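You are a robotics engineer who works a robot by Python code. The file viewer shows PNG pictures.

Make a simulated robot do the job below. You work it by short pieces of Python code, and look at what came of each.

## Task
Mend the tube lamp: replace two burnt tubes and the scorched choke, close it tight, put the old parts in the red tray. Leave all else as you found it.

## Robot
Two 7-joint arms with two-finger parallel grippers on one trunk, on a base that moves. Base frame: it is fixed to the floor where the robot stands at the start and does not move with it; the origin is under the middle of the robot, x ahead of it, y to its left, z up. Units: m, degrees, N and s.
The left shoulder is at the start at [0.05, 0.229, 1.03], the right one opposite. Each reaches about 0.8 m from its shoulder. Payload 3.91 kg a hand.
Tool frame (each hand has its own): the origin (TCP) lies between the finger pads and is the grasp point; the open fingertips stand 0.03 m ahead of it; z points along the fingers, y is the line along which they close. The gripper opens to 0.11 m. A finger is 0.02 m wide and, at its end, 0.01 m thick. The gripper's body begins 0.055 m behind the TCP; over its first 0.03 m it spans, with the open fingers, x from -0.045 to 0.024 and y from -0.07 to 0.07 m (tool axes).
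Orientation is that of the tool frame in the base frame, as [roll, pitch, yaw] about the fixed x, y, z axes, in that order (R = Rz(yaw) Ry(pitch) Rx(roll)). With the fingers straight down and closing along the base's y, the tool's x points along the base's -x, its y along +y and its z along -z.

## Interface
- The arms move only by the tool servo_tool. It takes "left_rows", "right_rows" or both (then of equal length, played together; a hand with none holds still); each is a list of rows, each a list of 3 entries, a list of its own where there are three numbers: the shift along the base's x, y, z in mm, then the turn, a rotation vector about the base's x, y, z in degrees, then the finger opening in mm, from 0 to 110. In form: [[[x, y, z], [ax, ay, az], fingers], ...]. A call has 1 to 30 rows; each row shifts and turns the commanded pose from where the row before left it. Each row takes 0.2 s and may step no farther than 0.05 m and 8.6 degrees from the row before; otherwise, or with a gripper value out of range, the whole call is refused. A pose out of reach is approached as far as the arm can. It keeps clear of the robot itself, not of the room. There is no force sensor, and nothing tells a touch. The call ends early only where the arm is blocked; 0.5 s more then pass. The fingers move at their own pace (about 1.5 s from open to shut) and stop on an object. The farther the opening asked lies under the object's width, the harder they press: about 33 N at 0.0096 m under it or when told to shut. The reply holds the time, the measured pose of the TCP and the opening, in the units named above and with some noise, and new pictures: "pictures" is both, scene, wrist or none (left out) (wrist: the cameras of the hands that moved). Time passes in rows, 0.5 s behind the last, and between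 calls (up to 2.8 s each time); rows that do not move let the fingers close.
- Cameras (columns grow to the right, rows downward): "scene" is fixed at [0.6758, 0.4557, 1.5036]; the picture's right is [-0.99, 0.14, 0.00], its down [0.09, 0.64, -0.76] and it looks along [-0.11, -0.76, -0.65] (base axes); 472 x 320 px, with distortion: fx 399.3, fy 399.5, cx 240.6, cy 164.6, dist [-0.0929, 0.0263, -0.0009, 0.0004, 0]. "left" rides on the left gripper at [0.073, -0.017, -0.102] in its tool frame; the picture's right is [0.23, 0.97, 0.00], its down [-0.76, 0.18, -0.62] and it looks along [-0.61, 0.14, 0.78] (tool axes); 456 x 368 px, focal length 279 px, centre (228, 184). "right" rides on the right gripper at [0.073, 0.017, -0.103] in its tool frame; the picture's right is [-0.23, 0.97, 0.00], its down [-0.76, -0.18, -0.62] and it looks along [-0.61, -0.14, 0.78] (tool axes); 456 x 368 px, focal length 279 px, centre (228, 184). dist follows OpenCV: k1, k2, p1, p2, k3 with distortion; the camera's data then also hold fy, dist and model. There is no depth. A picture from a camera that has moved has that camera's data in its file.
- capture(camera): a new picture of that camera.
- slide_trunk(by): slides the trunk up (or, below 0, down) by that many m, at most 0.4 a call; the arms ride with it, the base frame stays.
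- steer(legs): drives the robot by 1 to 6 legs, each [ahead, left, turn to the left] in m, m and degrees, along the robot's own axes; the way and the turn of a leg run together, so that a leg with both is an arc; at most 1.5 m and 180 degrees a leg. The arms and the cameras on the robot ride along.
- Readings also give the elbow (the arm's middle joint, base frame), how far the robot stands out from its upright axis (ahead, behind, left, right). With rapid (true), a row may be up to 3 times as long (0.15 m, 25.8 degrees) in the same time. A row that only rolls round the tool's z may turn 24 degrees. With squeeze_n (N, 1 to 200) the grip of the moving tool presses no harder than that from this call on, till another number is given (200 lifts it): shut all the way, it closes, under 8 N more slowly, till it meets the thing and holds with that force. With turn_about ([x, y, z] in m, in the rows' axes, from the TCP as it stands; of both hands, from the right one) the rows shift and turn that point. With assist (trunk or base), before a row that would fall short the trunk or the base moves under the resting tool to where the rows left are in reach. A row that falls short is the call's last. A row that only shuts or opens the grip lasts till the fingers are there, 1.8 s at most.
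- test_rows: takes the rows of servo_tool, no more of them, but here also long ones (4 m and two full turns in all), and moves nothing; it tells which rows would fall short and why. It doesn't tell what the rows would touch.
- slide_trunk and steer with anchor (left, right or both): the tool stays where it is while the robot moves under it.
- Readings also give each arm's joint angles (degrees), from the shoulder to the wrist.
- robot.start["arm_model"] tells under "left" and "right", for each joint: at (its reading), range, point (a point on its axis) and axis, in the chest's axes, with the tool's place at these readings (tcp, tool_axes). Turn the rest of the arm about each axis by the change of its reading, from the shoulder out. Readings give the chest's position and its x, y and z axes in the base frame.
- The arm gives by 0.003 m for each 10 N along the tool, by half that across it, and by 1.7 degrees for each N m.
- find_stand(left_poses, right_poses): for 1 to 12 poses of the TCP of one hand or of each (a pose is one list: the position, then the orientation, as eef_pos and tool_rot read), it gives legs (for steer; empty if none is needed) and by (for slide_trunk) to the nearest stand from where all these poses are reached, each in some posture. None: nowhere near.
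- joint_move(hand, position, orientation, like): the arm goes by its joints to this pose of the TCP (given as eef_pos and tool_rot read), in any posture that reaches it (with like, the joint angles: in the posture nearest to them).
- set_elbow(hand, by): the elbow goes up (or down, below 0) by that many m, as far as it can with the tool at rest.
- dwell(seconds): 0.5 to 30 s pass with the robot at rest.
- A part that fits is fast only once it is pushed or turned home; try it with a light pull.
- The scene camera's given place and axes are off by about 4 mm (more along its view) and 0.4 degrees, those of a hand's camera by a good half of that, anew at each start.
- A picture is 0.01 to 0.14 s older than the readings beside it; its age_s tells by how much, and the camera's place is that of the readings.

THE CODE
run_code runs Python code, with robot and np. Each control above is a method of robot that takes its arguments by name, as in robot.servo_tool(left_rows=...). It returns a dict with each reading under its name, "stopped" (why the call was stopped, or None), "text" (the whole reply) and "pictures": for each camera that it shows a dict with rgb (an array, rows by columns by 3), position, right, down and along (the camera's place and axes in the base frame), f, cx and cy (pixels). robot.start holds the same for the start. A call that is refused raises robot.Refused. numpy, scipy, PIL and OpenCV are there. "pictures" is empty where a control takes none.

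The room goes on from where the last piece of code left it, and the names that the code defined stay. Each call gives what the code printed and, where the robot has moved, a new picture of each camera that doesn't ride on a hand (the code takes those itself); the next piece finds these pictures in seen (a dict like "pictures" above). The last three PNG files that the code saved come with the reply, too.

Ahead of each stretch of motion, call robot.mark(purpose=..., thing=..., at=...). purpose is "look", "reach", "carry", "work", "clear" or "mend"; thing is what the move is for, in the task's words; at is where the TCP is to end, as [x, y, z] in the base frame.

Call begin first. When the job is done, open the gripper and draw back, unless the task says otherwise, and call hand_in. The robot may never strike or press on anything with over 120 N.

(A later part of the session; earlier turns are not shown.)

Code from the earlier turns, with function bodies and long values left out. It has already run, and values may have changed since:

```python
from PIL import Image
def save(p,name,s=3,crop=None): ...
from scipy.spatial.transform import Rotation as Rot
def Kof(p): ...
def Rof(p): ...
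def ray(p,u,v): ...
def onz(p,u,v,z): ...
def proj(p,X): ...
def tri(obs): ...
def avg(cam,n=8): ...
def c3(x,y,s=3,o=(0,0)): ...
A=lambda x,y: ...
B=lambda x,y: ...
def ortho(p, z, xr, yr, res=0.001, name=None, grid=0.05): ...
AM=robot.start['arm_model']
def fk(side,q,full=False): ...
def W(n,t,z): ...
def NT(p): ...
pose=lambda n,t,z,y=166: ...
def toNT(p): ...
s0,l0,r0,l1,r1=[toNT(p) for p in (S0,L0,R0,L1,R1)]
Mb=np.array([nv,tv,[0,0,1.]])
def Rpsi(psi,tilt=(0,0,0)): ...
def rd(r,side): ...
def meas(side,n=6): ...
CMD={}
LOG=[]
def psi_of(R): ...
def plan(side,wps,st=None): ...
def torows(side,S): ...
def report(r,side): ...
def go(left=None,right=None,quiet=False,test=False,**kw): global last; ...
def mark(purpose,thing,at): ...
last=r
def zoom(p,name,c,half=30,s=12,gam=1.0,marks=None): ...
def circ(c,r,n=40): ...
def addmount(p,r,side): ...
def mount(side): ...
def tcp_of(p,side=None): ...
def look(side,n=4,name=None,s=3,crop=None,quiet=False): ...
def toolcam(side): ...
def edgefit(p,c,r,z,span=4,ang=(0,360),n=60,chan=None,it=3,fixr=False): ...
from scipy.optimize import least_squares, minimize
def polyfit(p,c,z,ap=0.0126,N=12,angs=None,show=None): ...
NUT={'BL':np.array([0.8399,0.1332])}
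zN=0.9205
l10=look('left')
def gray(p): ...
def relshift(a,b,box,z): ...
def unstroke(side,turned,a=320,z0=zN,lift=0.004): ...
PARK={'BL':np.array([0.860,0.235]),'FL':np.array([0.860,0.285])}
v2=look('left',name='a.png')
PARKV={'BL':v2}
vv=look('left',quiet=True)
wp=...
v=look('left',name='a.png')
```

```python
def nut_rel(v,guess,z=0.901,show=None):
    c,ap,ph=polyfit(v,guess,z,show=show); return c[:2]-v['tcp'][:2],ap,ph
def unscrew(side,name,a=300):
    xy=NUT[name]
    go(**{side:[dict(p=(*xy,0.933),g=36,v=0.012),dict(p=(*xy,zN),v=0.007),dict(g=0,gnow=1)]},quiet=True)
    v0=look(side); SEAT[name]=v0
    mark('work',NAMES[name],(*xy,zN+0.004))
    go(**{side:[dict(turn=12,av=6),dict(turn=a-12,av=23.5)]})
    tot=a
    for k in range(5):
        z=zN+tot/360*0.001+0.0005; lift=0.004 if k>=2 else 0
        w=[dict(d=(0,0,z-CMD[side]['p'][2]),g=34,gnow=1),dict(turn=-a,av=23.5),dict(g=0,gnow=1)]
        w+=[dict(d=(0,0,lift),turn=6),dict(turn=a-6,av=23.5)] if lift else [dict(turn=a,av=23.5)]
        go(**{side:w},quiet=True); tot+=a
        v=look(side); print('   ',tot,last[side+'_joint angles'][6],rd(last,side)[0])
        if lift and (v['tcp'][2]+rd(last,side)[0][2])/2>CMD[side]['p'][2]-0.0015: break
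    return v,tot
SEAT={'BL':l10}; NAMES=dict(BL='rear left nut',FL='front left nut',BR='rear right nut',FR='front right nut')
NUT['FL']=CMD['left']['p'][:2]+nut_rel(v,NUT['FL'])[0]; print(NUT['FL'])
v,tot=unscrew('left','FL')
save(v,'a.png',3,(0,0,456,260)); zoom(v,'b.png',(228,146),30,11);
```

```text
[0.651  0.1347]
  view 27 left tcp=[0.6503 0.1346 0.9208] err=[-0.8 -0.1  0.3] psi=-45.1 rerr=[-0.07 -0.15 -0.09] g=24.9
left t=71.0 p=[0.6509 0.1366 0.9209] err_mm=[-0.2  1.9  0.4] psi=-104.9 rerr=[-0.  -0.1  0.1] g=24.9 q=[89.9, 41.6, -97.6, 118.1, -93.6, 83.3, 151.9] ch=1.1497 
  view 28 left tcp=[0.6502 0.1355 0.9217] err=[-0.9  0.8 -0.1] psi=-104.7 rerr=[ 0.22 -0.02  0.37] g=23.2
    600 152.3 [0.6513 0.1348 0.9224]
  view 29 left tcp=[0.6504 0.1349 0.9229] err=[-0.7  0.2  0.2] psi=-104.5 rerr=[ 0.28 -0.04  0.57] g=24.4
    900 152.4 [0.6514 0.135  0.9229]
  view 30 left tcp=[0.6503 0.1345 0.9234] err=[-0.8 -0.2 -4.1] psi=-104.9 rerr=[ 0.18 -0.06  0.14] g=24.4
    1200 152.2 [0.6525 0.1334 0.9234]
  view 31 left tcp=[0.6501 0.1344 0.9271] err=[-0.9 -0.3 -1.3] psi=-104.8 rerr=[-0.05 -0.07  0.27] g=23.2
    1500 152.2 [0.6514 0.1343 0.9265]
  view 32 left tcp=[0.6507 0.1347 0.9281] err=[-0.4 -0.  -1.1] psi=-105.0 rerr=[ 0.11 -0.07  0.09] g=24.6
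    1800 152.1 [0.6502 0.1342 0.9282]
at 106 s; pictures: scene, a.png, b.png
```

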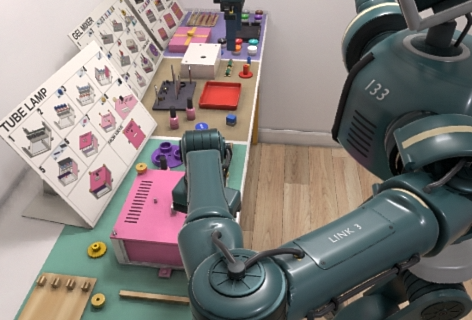

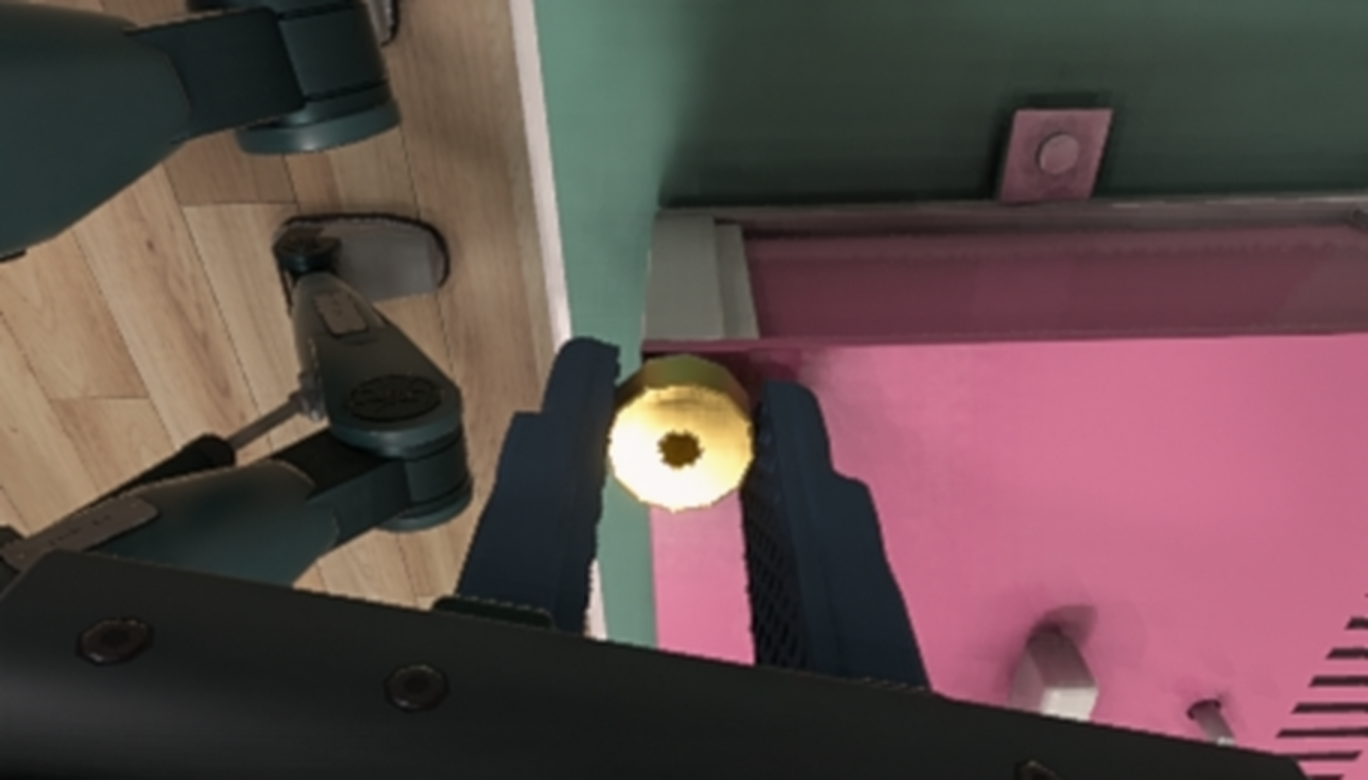

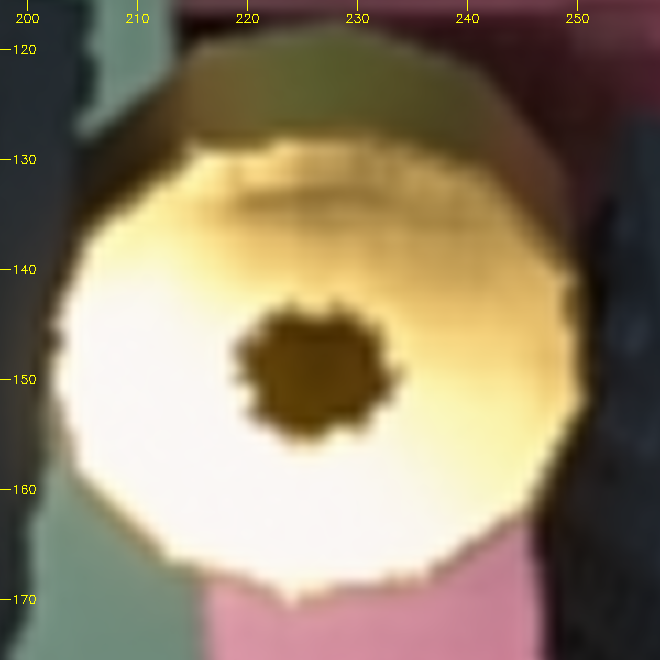

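```python
mark('carry','front left nut',(*PARK['FL'],0.831))
wp=[dict(d=(0,0,0.018),v=0.007),dict(p=(0.68,0.17,0.96),turn=-15,soft=1),dict(p=(0.85,0.28,0.90),turn=-45,v=0.035,soft=1),dict(p=(*PARK['FL'],0.845),turn=-15,v=0.02),dict(p=(*PARK['FL'],0.836),v=0.005),dict(p=(*PARK['FL'],0.8295),v=0.0035)]
go(left=wp)
v=look('left',name='a.png'); PARKV['FL']=v
```

```text
left t=109.7 p=[0.8591 0.2847 0.831 ] err_mm=[-0.9 -0.3  1.5] psi=-179.9 rerr=[ 0.  -0.2  0.1] g=24.6 q=[81.2, 32.6, -100.1, 55.5, -87.9, 73.4, 23.3] ch=1.1492 
  view 33 left tcp=[0.8594 0.2846 0.8307] err=[-0.6 -0.4  1.2] psi=-180.0 rerr=[ 0.03 -0.22  0.08] g=24.6
at 110 s; pictures: scene, a.png
```

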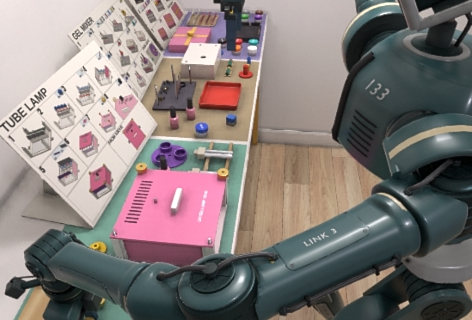

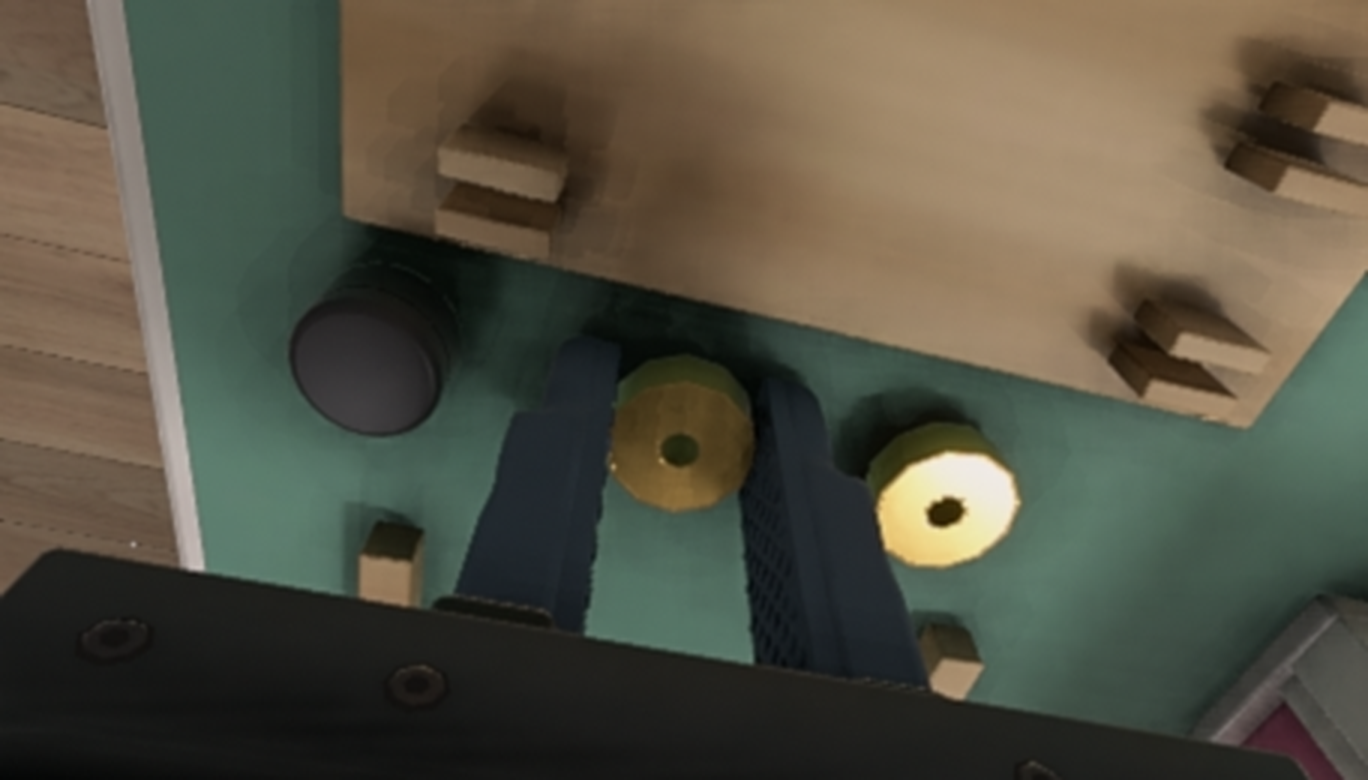

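```python
mark('clear','front left nut',(0.80,0.285,0.96))
go(left=[dict(d=(0,0,0.001),g=38,gnow=1),dict(n=1)],quiet=True)
PARKV['FL_open']=look('left',quiet=True)
pr,Rr=rd(last,'right'); print(pr, np.mean([rd(x,'right')[0] for x in LOG],0),CMD['right']['p'])
CMD['right']['p']=np.mean([rd(x,'right')[0] for x in LOG],0)
NUT['FR']=np.array([0.6495,-0.0553]); NUT['BR']=np.array([0.8390,-0.0568])
mark('reach','front right nut',(*NUT['FR'],zN))
wl=[dict(d=(0,0,0.04),v=0.02,soft=1),dict(p=(0.79,0.285,0.97),turn=-90,av=12)]
wr=[dict(p=(0.648,-0.10,1.01),turn=-198,av=18,g=55,soft=1),dict(p=(*NUT['FR'],0.952),turn=-57,av=15,g=42)]
go(right=wr,test=True)
```

```text
[ 0.651  -0.2933  1.1433] [ 0.6494 -0.2932  1.1437] [ 0.6484 -0.2932  1.144 ]
15 rows; right hand would fall short: row 12, 13, 14, 15 (row 12: joint 1, 2 at its end (1 is at the shoulder); short by 0.014 m and 10.0 degrees; another posture of the arm reaches the last pose; with assist the robot looks for a place from which the rows are in reach)
at 110 s; pictures: scene
```

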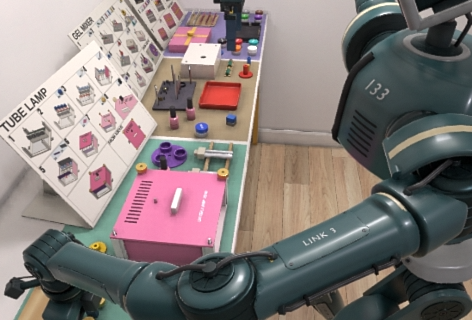

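```python
def chest(r): return np.array(r['chest position']),np.array(r['chest axes']).T
def fkw(side,q,r=None,full=False):
    c,Rc=chest(r or last); Rc=np.array((r or last)['chest axes'])
    p,R,pts=fk(side,q,True)
    return Mb@(c+Rc.T@p),Mb@Rc.T@R,(Mb@(c[:,None]+Rc.T@pts.T)).T
print(fkw('left',last['left_joint angles'])[0],rd(last,'left')[0],fkw('right',last['right_joint angles'])[0])
def ik(side,p,R,q0,elbow_z=None):
    lim=np.array(AM[side]['range'])
    def res(q):
        P,Q,pts=fkw(side,q); e=[(P-p)*1000,np.degrees(Rot.from_matrix(Q@R.T).as_rotvec())*3,(q-q0)*0.01]
        if elbow_z is not None: e.append([(pts[3][2]-elbow_z)*100])
        return np.concatenate(e)
    s=least_squares(res,np.clip(q0,lim[:,0]+1,lim[:,1]-1),bounds=(lim[:,0],lim[:,1])); P,Q,pts=fkw(side,s.x)
    return s.x.round(1),round(np.linalg.norm(P-p)*1000,1),pts[3].round(3)
for q0 in ([90,40,-98,110,-88,83,0],[90,40,98,110,88,83,0],[90,40,98,110,-88,83,0],[90,40,-98,110,88,-83,0]):
    print(ik('right',np.array([*NUT['FR'],0.952]),Rpsi(180),np.array(q0,float)))
```

```text
[0.8599 0.2838 0.8306] [0.8594 0.2846 0.8308] [ 0.6491 -0.2939  1.144 ]
(array([ 94.7,  26.7, -96.4, 112. , -87.7,  84.5,  84.9]), np.float64(0.0), array([ 0.603, -0.351,  1.17 ]))
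(array([119.3, -23. , 147. ,  90.9,  66.6,  86.9, -45.4]), np.float64(124.0), array([ 0.579, -0.118,  1.276]))
(array([119.3, -23. , 147. ,  90.9,  66.6,  86.9, -45.4]), np.float64(124.0), array([ 0.579, -0.118,  1.276]))
(array([ 92.7,  26.9, -94.3, 112. ,  91.1, -86.3, -95. ]), np.float64(0.0), array([ 0.604, -0.352,  1.161]))
at 110 s; pictures: none, as the robot has not moved
```

```python
pT=np.array([0.645,-0.075,1.02]); qT,e,el=ik('right',pT,Rpsi(110),np.array([95,27,-96,112,-88,85,150.]),elbow_z=1.19); print(qT,e,el)
q0=np.array(last['right_joint angles'])
for s in np.linspace(0,1,11):
    P_,Q_,pts=fkw('right',q0+(qT-q0)*s); print(round(s,1),P_.round(3),Q_[:,2].round(2),pts[3].round(3))
```

```text
[ 98.3  30.7 -87.5 113.9 -80.7  93.2 153.6] 0.0 [ 0.592 -0.37   1.19 ]
0.0 [ 0.649 -0.294  1.144] [ 0. -0. -1.] [ 0.397 -0.458  1.344]
0.1 [ 0.636 -0.352  1.139] [ 0.05  0.09 -0.99] [ 0.354 -0.493  1.31 ]
0.2 [ 0.624 -0.385  1.116] [ 0.08  0.2  -0.98] [ 0.327 -0.518  1.262]
0.3 [ 0.621 -0.39   1.083] [ 0.09  0.32 -0.94] [ 0.321 -0.534  1.208]
0.4 [ 0.629 -0.369  1.052] [ 0.07  0.43 -0.9 ] [ 0.336 -0.539  1.157]
0.5 [ 0.642 -0.326  1.028] [ 0.02  0.5  -0.86] [ 0.37  -0.534  1.115]
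0.6 [ 0.655 -0.268  1.017] [-0.05  0.53 -0.85] [ 0.418 -0.518  1.091]
0.7 [ 0.661 -0.206  1.016] [-0.11  0.49 -0.87] [ 0.472 -0.492  1.087]
0.8 [ 0.659 -0.148  1.018] [-0.14  0.38 -0.91] [ 0.524 -0.458  1.104]
0.9 [ 0.651 -0.103  1.02 ] [-0.11  0.21 -0.97] [ 0.566 -0.417  1.14 ]
1.0 [ 0.645 -0.075  1.02 ] [-0.  0. -1.] [ 0.592 -0.371  1.19 ]
at 110 s; pictures: none, as the robot has not moved
```

```python
mark('clear','front left nut',(0.79,0.285,0.97))
go(left=wl,rapid=True)
mark('reach','front right nut',(*NUT['FR'],zN))
def eul(R): return [float(x) for x in Rot.from_matrix(Mb.T@R).as_euler('xyz',degrees=True)]
last=robot.joint_move(hand='right',position=[float(x) for x in Mb.T@pT],orientation=eul(Rpsi(110)),like=[float(x) for x in qT])
CMD['right']=dict(p=pT.copy(),R=Rpsi(110),g=110.); report(last,'right')
v=look('right',name='a.png')
```

```text
left t=112.7 p=[0.79   0.2843 0.9699] err_mm=[-0.  -0.7 -0.1] psi=89.7 rerr=[ 0.1  0.1 -0.2] g=38.5 q=[95.5, 48.6, -96.6, 85.7, -86.1, 88.0, -53.3] ch=1.149 
Traceback (most recent call last):
  File "code40", line 6, in <module>
    last=robot.joint_move(hand='right',position=[float(x) for x in Mb.T@pT],orientation=eul(Rpsi(110)),like=[float(x) for x in qT])
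Refused: it found no way there; nothing moved
at 113 s; pictures: scene
```

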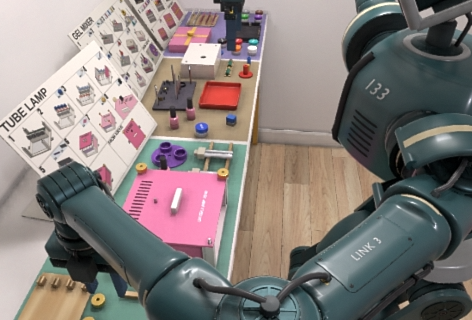

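```python
done=False
for pT,psiT,ez in [((0.645,-0.075,1.05),110,1.22),((0.645,-0.12,1.06),110,1.24),((0.645,-0.12,1.06),180,1.24),((0.645,-0.18,1.08),180,1.24),((0.645,-0.18,1.08),-90,1.24),((0.645,-0.2,1.10),0,1.26)]:
    pT=np.array(pT); j7={110:150,180:85,-90:-5,0:-95}[psiT]
    qT,e,el=ik('right',pT,Rpsi(psiT),np.array([95,27,-96,112,-88,85,j7],float),elbow_z=ez); print(qT,e,el)
    try:
        last=robot.joint_move(hand='right',position=[float(x) for x in Mb.T@pT],orientation=eul(Rpsi(psiT)),like=[float(x) for x in qT]); done=True;break
    except robot.Refused as ex: print(ex)
if done:
    CMD['right']=dict(p=pT.copy(),R=Rpsi(psiT),g=110.); report(last,'right'); print(last['text'])
    v=look('right',name='a.png')
```

```text
[104.8  30.6 -89.1 112.5 -75.   92.8 152.4] 0.0 [ 0.586 -0.369  1.22 ]
it found no way there; nothing moved
[111.4  38.7 -94.7 115.7 -71.3  90.7 146.4] 0.0 [ 0.556 -0.407  1.24 ]
right t=118.7 p=[ 0.6457 -0.1202  1.0605] err_mm=[ 0.7 -0.2  0.5] psi=110.0 rerr=[ 0.  -0.1 -0. ] g=109.8 q=[109.2, 38.8, -92.8, 115.9, -72.6, 91.9, 147.0] ch=1.1512 
time_s: 118.7
left_eef_pos: [0.8353, 0.0846, 0.9698]
left_tool_rot: [179.8, 0.0, -103.9]
left_grip_width: 0.0385
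left_joint angles: [95.0, 48.5, -96.1, 85.6, -86.4, 88.1, -53.1]
left_elbow: [0.6296, 0.3053, 1.1686]
right_eef_pos: [0.5974, -0.2728, 1.0605]
right_tool_rot: [-179.9, 0.0, -84.0]
right_grip_width: 0.1098
right_joint angles: [109.2, 38.8, -92.8, 115.9, -72.6, 91.9, 147.0]
right_elbow: [0.4455, -0.5282, 1.2329]
trunk travel left (down, up): [-0.37, 0.133]
robot x, y, heading: [0.2607, -0.0628, -14.1]
stands out: [0.577, 0.295, 0.513, 0.467]
chest position: [0.261, -0.0638, 1.1512]
chest axes: [[0.9703, -0.242, -0.0001], [0.242, 0.9703, -0.0002], [0.0001, 0.0002, 1.0]]
  view 35 right tcp=[ 0.6463 -0.1193  1.0598] err=[ 1.3  0.7 -0.2] psi=110.0 rerr=[ 0.05 -0.06  0.02] g=109.8
at 119 s; pictures: scene, a.png
```

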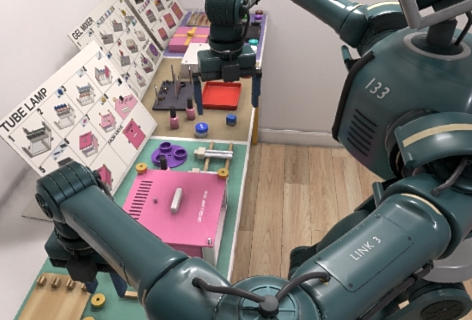

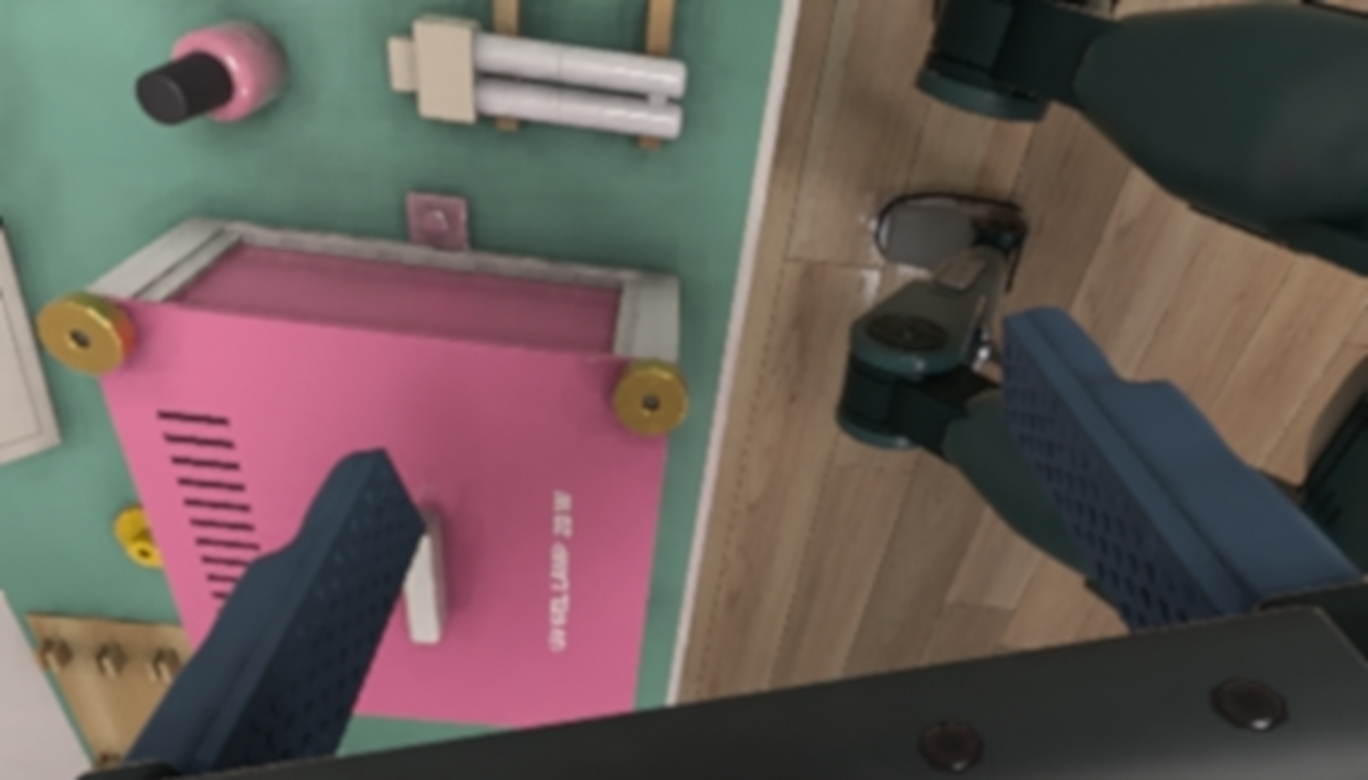

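```python
r2=v
print(polyfit(r2,onz(r2,*c3(650,403),0.901),0.901),polyfit(r2,onz(r2,*c3(80,338),0.901),0.901))
go(right=[dict(p=(0.649,-0.065,0.99),turn=4,g=55,soft=1),dict(p=(*NUT['FR'],0.952),turn=1,g=42,v=0.02)])
v=look('right',name='a.png'); r3=v
print(polyfit(v,NUT['FR'],0.901,show='b.png'))
c2=polyfit(r2,onz(r2,*c3(650,403),0.901),0.901)[0];c3_=polyfit(v,NUT['FR'],0.901)[0]
print(tri([(r2,*proj(r2,c2)[0]),(v,*proj(v,c3_)[0])]))
```

```text
(array([ 0.6504, -0.053 ,  0.901 ]), np.float64(0.012710972284968591), np.float64(-12.971217611205148)) (array([ 0.8402, -0.0539,  0.901 ]), np.float64(0.012893885794371594), np.float64(-13.734348387990682))
right t=120.1 p=[ 0.65   -0.0543  0.9524] err_mm=[0.5 1.  0.4] psi=114.8 rerr=[ 0.   0.2 -0.2] g=42.5 q=[98.3, 26.2, -100.7, 112.1, -85.5, 80.8, 149.9] ch=1.1508 
  view 36 right tcp=[ 0.6499 -0.0543  0.9528] err=[0.4 1.  0.8] psi=114.9 rerr=[ 0.09  0.27 -0.14] g=42.5
(array([ 0.6498, -0.0536,  0.901 ]), np.float64(0.014354748725196192), np.float64(-13.217374033063589))
(array([ 0.6506, -0.0578,  0.9097]), [0.1, 0.1])
at 120 s; pictures: scene, a.png, b.png
```

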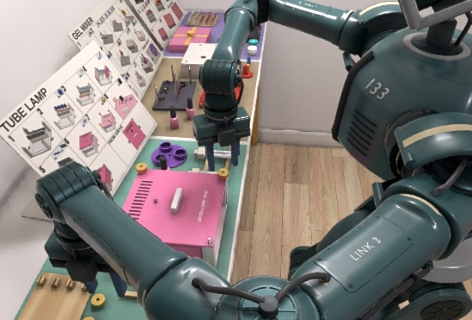

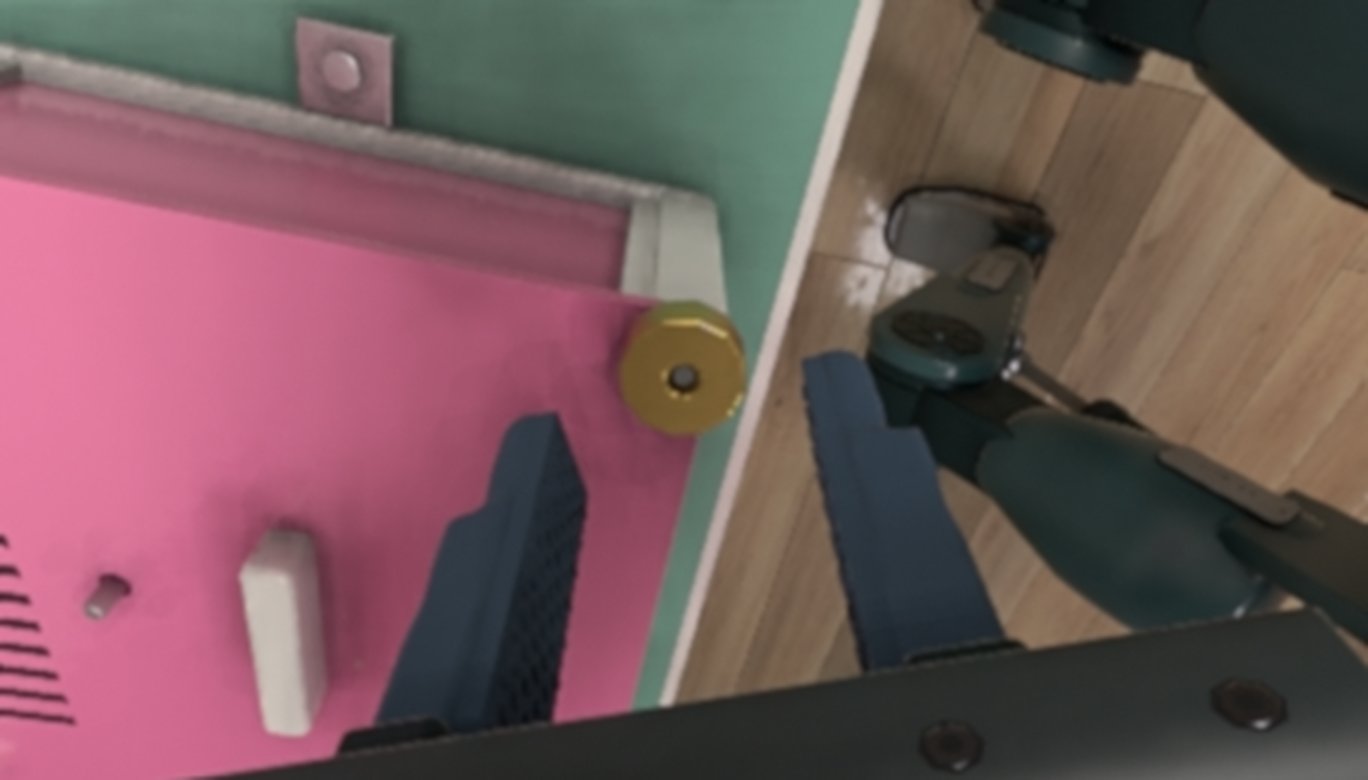

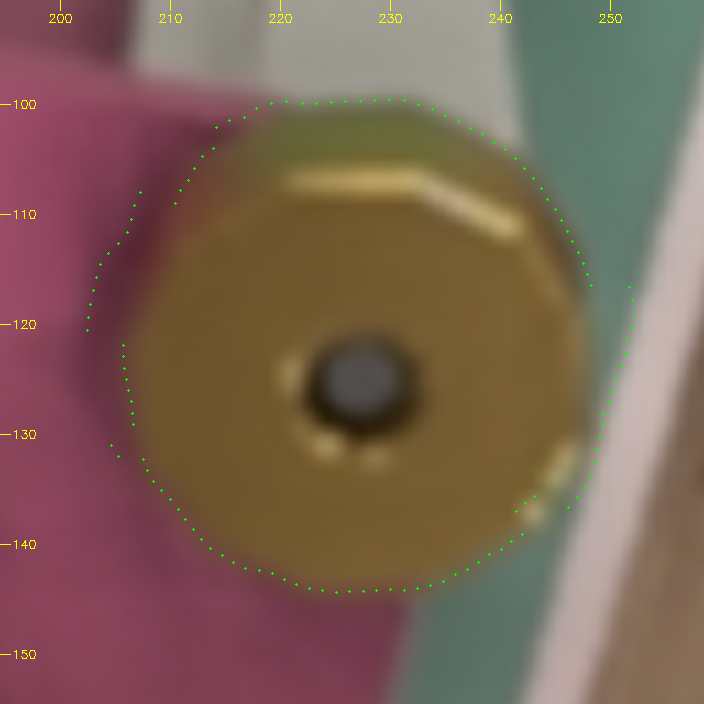

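```python
tl=toolcam('left');tr_=toolcam('right')
def ony(p,u,v,y):
    o,d=ray(p,u,v); return o+d*(y-o[1])/d[1]
print('left ',[onz(tl,*c3(*uv),0.03) for uv in [(568,336),(817,392),(783,473)]],[onz(tl,*c3(*uv),0.03) for uv in [(368,291),(368,392),(991,429),(945,511)]])
print('right',[onz(tr_,*c3(*uv),0.03) for uv in [(804,360),(555,413),(587,497)]],[onz(tr_,*c3(*uv),0.03) for uv in [(1004,319),(1004,420),(383,449),(425,525)]])
Image.fromarray(np.vstack([np.hstack([zoom(l0,None,c3(345,335),30,10),zoom(l0,None,c3(985,470),30,10)]),np.hstack([zoom(r0,None,c3(385,485),30,10),zoom(r0,None,c3(1025,360),30,10)])])).save('a.png')
```

```text
left  [array([ 0.0115, -0.0227,  0.03  ]), array([0.0111, 0.0214, 0.03  ]), array([-0.0065,  0.0206,  0.03  ])] [array([ 0.0118, -0.0555,  0.03  ]), array([-0.0069, -0.0555,  0.03  ]), array([0.0111, 0.0546, 0.03  ]), array([-0.0078,  0.054 ,  0.03  ])]
right [array([0.007 , 0.0228, 0.03  ]), array([ 0.0069, -0.0218,  0.03  ]), array([-0.0117, -0.0217,  0.03  ])] [array([0.0068, 0.056 , 0.03  ]), array([-0.0126,  0.056 ,  0.03  ]), array([ 0.007 , -0.0549,  0.03  ]), array([-0.0109, -0.0546,  0.03  ])]
at 120 s; pictures: a.png
```

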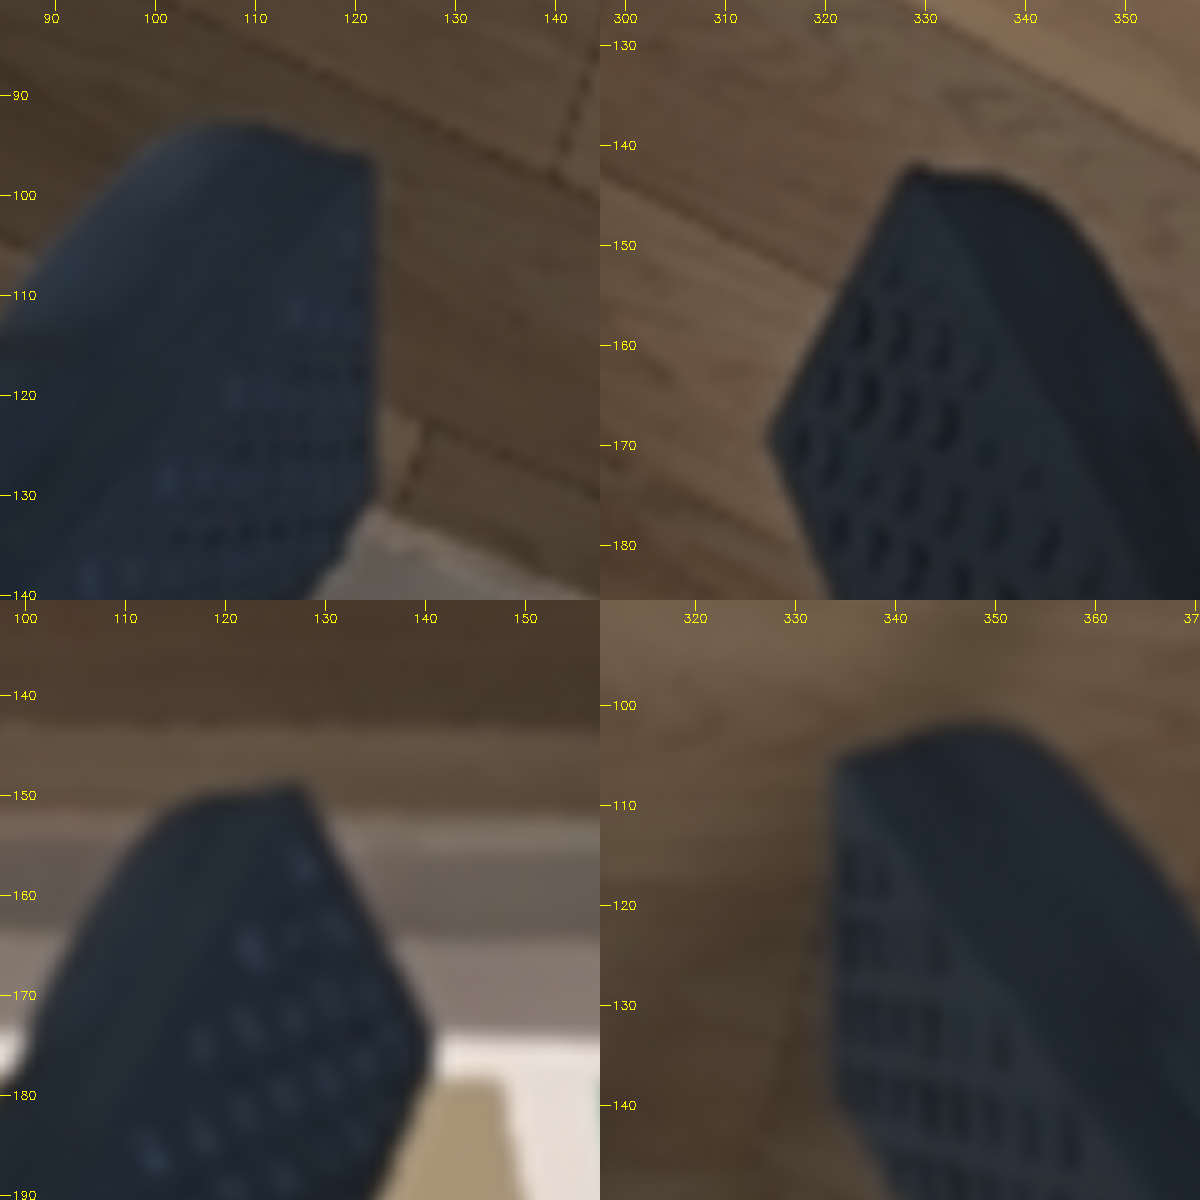

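```python
COR={'left':np.array([0,0,0.]),'right':np.array([0.0042,-0.0010,0.])}   # added to the given camera place, tool axes
def fix(v):
    if 'fixed' not in v:
        v['position']=v['position']+v['Rt']@COR[v['side']]; v['fixed']=COR[v['side']].copy()
    return v
fix(r2);fix(r3)
print(onz(r3,227.3,125.6,0.901),r3['tcp'],onz(r2,*c3(650,403),0.901),onz(r2,*c3(80,338),0.901))
NUT['FR']=CMD['right']['p'][:2]+onz(r3,227.3,125.6,0.901)[:2]-r3['tcp'][:2]; print(NUT['FR'])
go(right=[dict(p=(*NUT['FR'],0.933),g=36,v=0.012),dict(p=(*NUT['FR'],zN),v=0.007)],quiet=True)
r4=fix(look('right',name='a.png'))
print(polyfit(r4,NUT['FR'],0.901,show='b.png'))
```

```text
[ 0.652  -0.0554  0.901 ] [ 0.6499 -0.0543  0.9528] [ 0.6529 -0.0563  0.901 ] [ 0.8425 -0.0574  0.901 ]
[ 0.6516 -0.0564]
  view 37 right tcp=[ 0.6514 -0.0558  0.9199] err=[-0.1  0.6 -0.6] psi=114.7 rerr=[ 0.12  0.27 -0.29] g=36.5
(array([ 0.6514, -0.056 ,  0.901 ]), np.float64(0.012520562159092875), np.float64(-14.27574848859237))
at 121 s; pictures: scene, a.png, b.png
```

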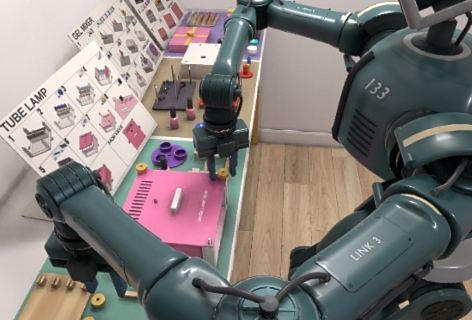

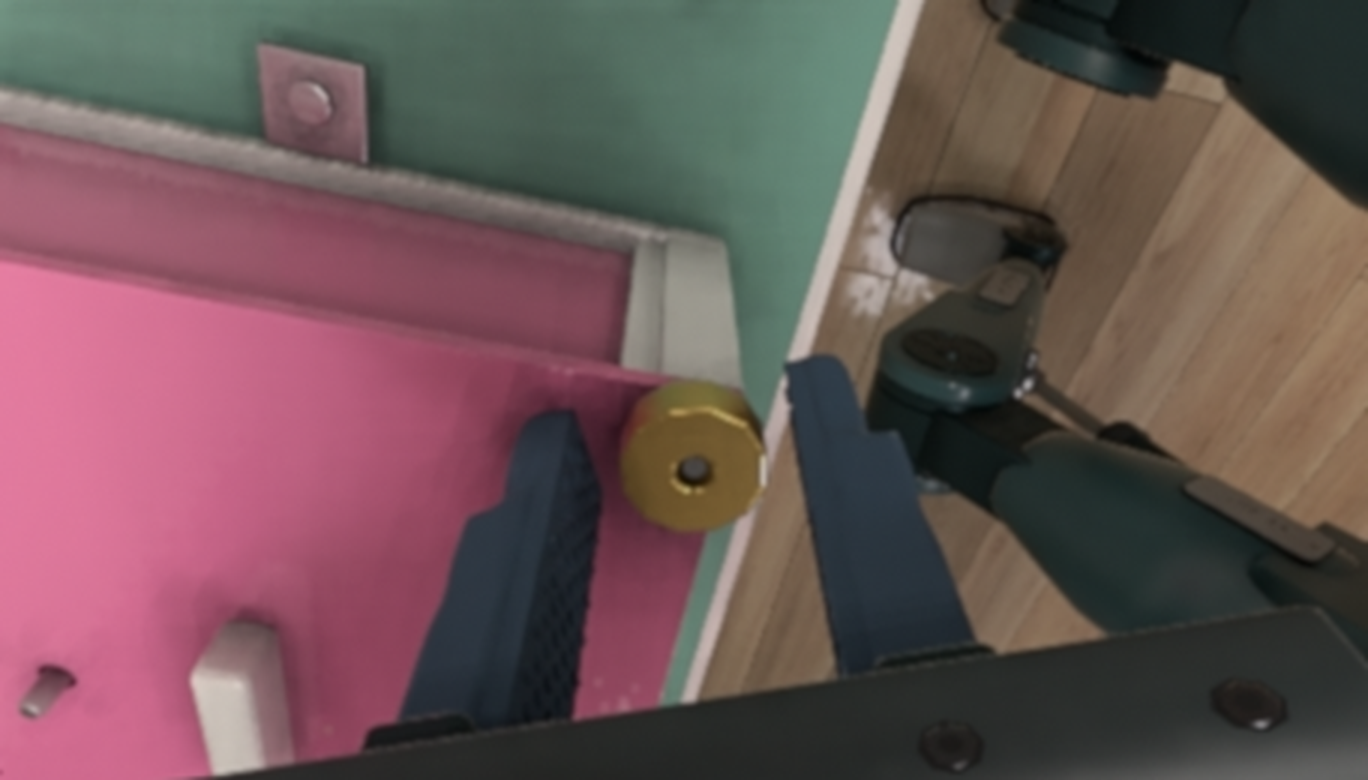

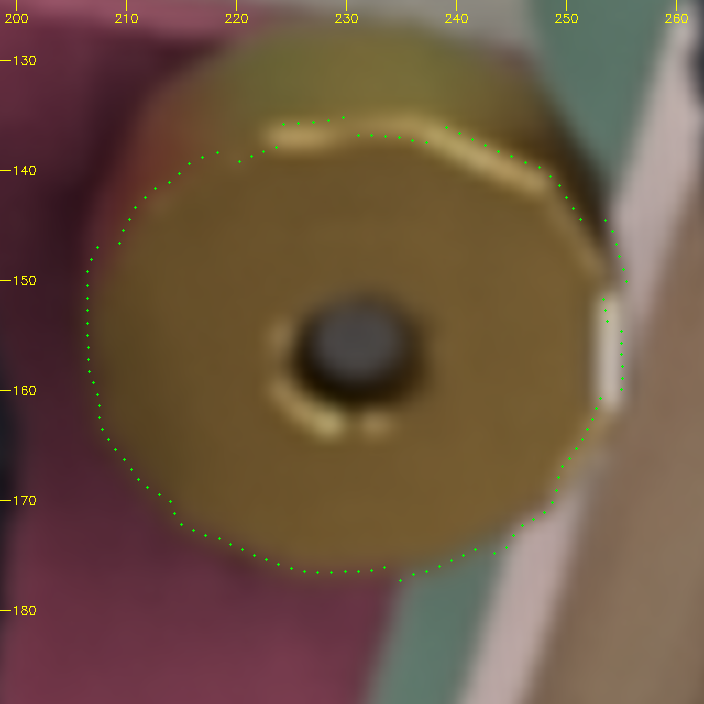

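```python
_look=look
def look(side,*a,**k):
    v=_look(side,*a,**k)
    return fix(v) if side!='scene' else v
def unscrew(side,name,a=300):
    xy=NUT[name]
    go(**{side:[dict(g=0,gnow=1)]},quiet=True)
    SEAT[name]=look(side)
    mark('work',NAMES[name],(*xy,zN+0.004))
    go(**{side:[dict(turn=12,av=6),dict(turn=a-12,av=23.5)]})
    tot=a
    for k in range(4):
        z=zN+tot/360*0.001+0.0005; lift=0.005 if k==3 else 0
        w=[dict(d=(0,0,z-CMD[side]['p'][2]),g=34,gnow=1),dict(turn=-a,av=23.5),dict(g=0,gnow=1)]
        w+=[dict(d=(0,0,lift),turn=6),dict(turn=a-6,av=23.5)] if lift else [dict(turn=a,av=23.5)]
        go(**{side:w},quiet=True); tot+=a
        v=look(side); print('   ',tot,last[side+'_joint angles'][6],rd(last,side)[0])
    return v,tot
v,tot=unscrew('right','FR')
save(v,'a.png',3,(0,0,456,260)); zoom(v,'b.png',(230,154),30,11);
```

```text
view 38 right tcp=[ 0.6504 -0.0557  0.9204] err=[-1.1  0.7 -0.1] psi=114.8 rerr=[ 0.01  0.26 -0.17] g=23.4
right t=125.5 p=[ 0.6497 -0.0566  0.9203] err_mm=[-1.9 -0.2 -0.2] psi=55.3 rerr=[-0.   0.1  0.3] g=23.4 q=[94.4, 26.3, -102.2, 111.6, -89.9, 79.0, -150.4] ch=1.1511 
  view 39 right tcp=[ 0.6484 -0.0567  0.922 ] err=[-3.2 -0.3  0.2] psi=55.0 rerr=[-0.17  0.16  0.04] g=24.9
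    600 -150.2 [ 0.6502 -0.0572  0.9222]
  view 40 right tcp=[ 0.6497 -0.0575  0.9239] err=[-1.9 -1.   1.2] psi=55.1 rerr=[-0.09  0.17  0.08] g=24.4
    900 -150.3 [ 0.6499 -0.0566  0.9238]
  view 41 right tcp=[ 0.6502 -0.057   0.9248] err=[-1.4 -0.6  1.3] psi=54.9 rerr=[-0.17  0.18 -0.08] g=22.9
    1200 -150.1 [ 0.6491 -0.0575  0.9245]
  view 42 right tcp=[ 0.6506 -0.0559  0.9304] err=[-1.   0.5  1. ] psi=55.2 rerr=[-0.14  0.05  0.17] g=24.5
    1500 -150.3 [ 0.6505 -0.0557  0.93  ]
at 153 s; pictures: scene, a.png, b.png
```

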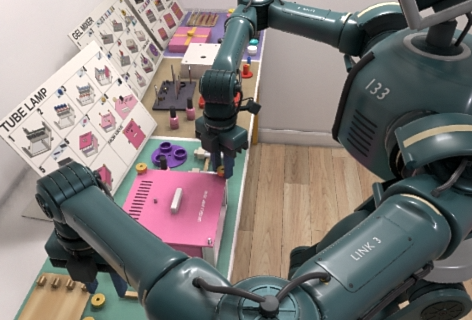

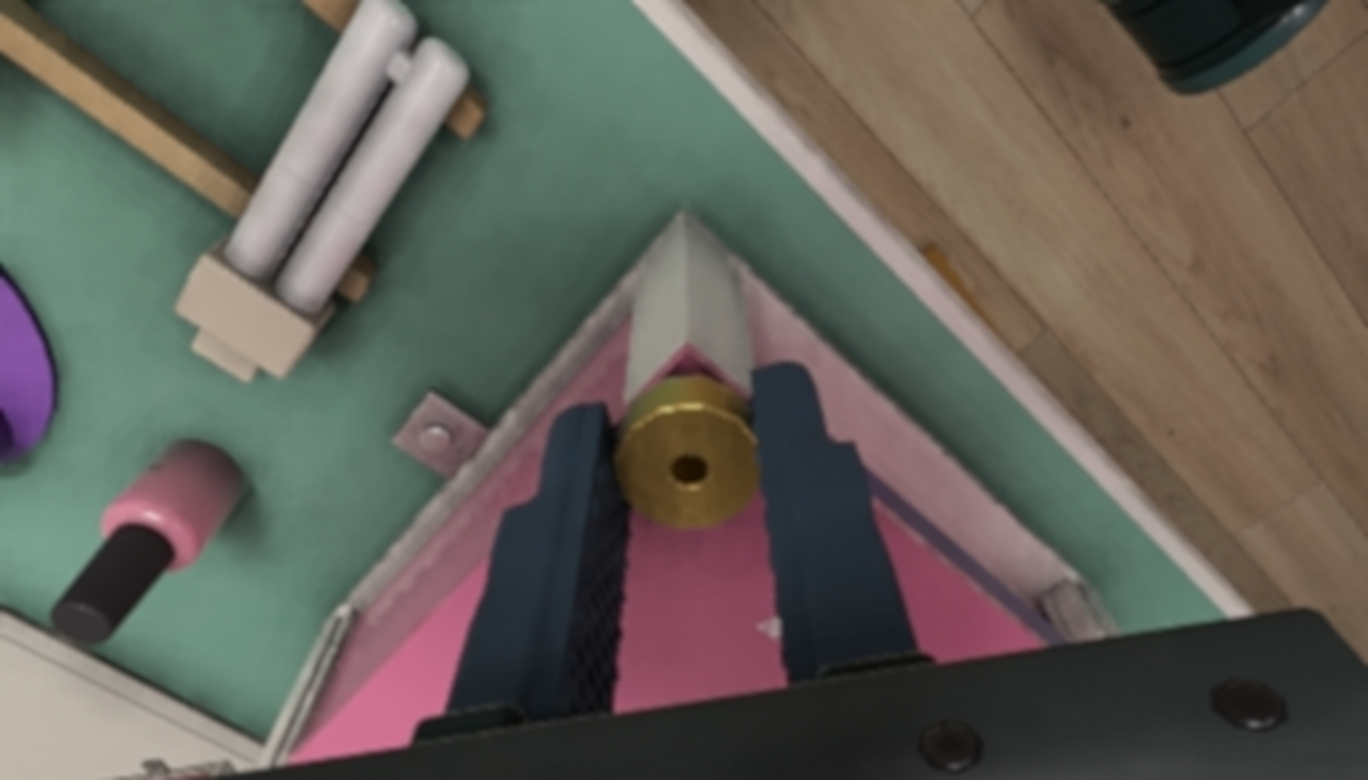

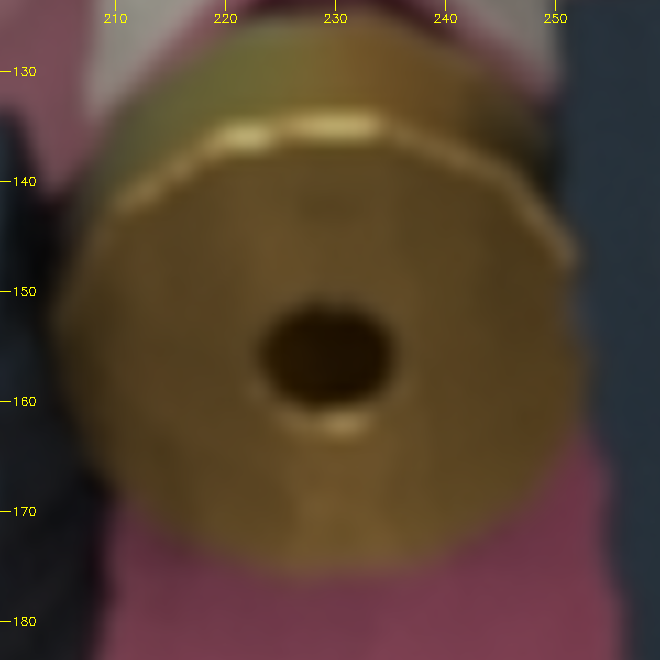

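```python
PARK['FR']=np.array([0.650,-0.335]);PARK['BR']=np.array([0.700,-0.335])
mark('carry','front right nut',(*PARK['FR'],0.831))
wp=[dict(d=(0,0,0.018),v=0.007),dict(p=(0.650,-0.10,0.955),turn=-12,soft=1),dict(p=(0.650,-0.325,0.90),turn=-35,v=0.035,soft=1),dict(p=(*PARK['FR'],0.845),turn=-8,v=0.02),dict(p=(*PARK['FR'],0.836),v=0.005),dict(p=(*PARK['FR'],0.8285),v=0.0035)]
go(right=wp)
v=look('right',name='a.png'); PARKV['FR']=v
```

```text
right t=157.5 p=[ 0.6508 -0.3349  0.8322] err_mm=[0.8 0.1 3.7] psi=0.2 rerr=[-0.   0.2  0.2] g=24.5 q=[86.5, 70.4, -111.0, 112.5, -100.8, 68.3, -135.9] ch=1.1506 
  view 43 right tcp=[ 0.6505 -0.3337  0.8318] err=[0.5 1.3 3.3] psi=0.2 rerr=[0.07 0.18 0.19] g=24.5
at 158 s; pictures: scene, a.png
```

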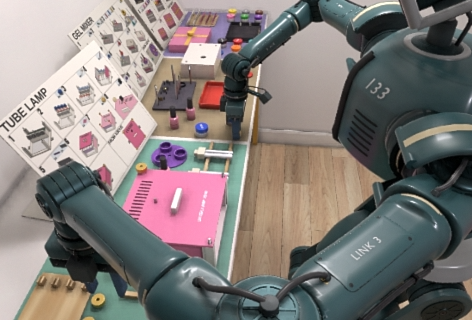

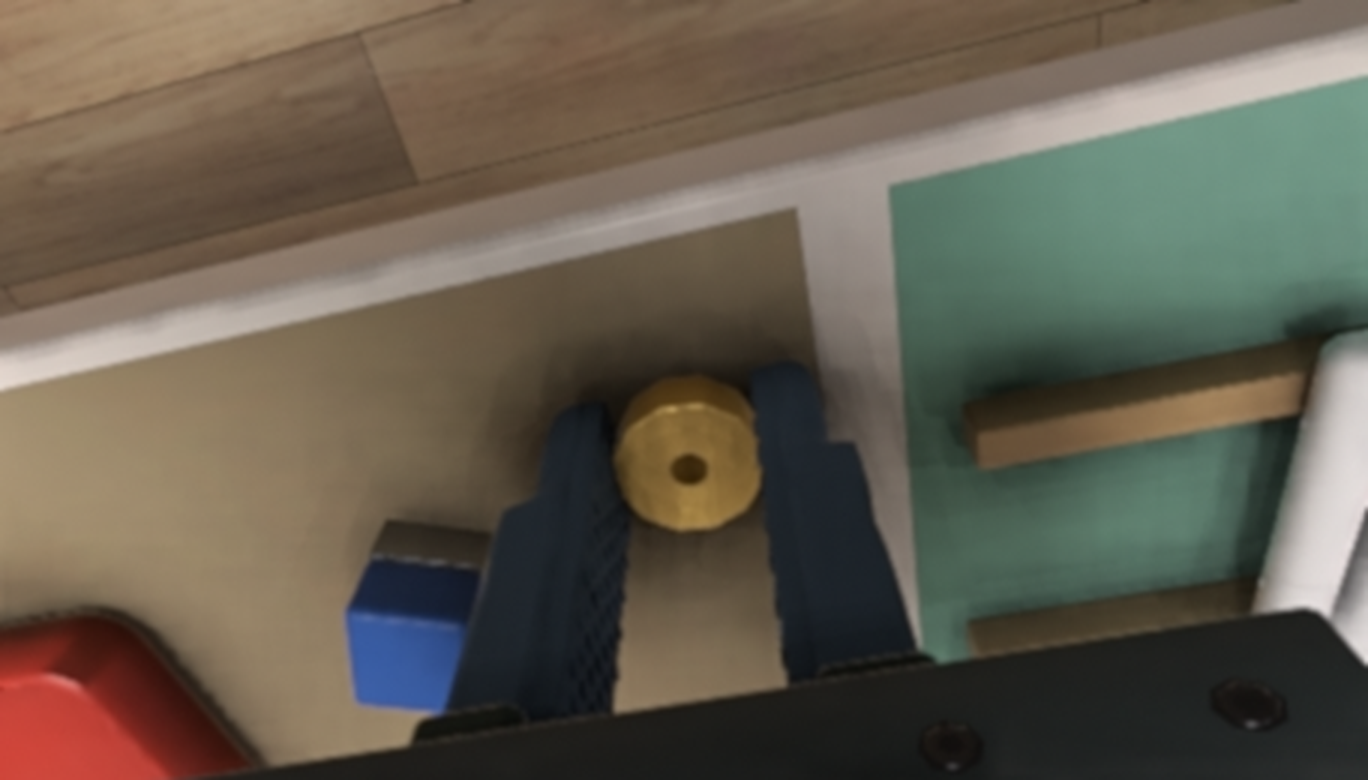

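```python
mark('clear','front right nut',(0.65,-0.335,0.87))
go(right=[dict(d=(0,0,0.0032),g=38,gnow=1),dict(n=1)],quiet=True)
PARKV['FR_open']=look('right',quiet=True)
NUT['BR']=np.array([0.8400,-0.0575])
mark('reach','rear right nut',(*NUT['BR'],zN))
wp=[dict(d=(0,0,0.035),v=0.018,soft=1),dict(p=(0.68,-0.29,0.96),turn=-72,av=18,g=42,soft=1),dict(p=(0.80,-0.11,0.985),turn=-144,av=18,soft=1),dict(p=(*NUT['BR'],0.952),turn=-59,av=16)]
go(right=wp,test=True)
go(right=wp,rapid=True)
v=look('right',name='a.png')
print(polyfit(v,NUT['BR'],0.901,show='b.png'))
```

```text
18 rows; every row is in reach
right t=162.2 p=[ 0.8416 -0.0569  0.953 ] err_mm=[1.6 0.6 1. ] psi=84.7 rerr=[-0.  -0.2 -0.3] g=42.4 q=[97.2, 9.8, -106.1, 59.5, -76.4, 80.9, 142.9] ch=1.1515 
  view 45 right tcp=[ 0.8411 -0.0559  0.9521] err=[1.1 1.6 0.1] psi=84.6 rerr=[-0.05 -0.2  -0.36] g=42.4
(array([ 0.8411, -0.0559,  0.901 ]), np.float64(0.012721492100953701), np.float64(-14.418748365011183))
at 162 s; pictures: scene, a.png, b.png
```

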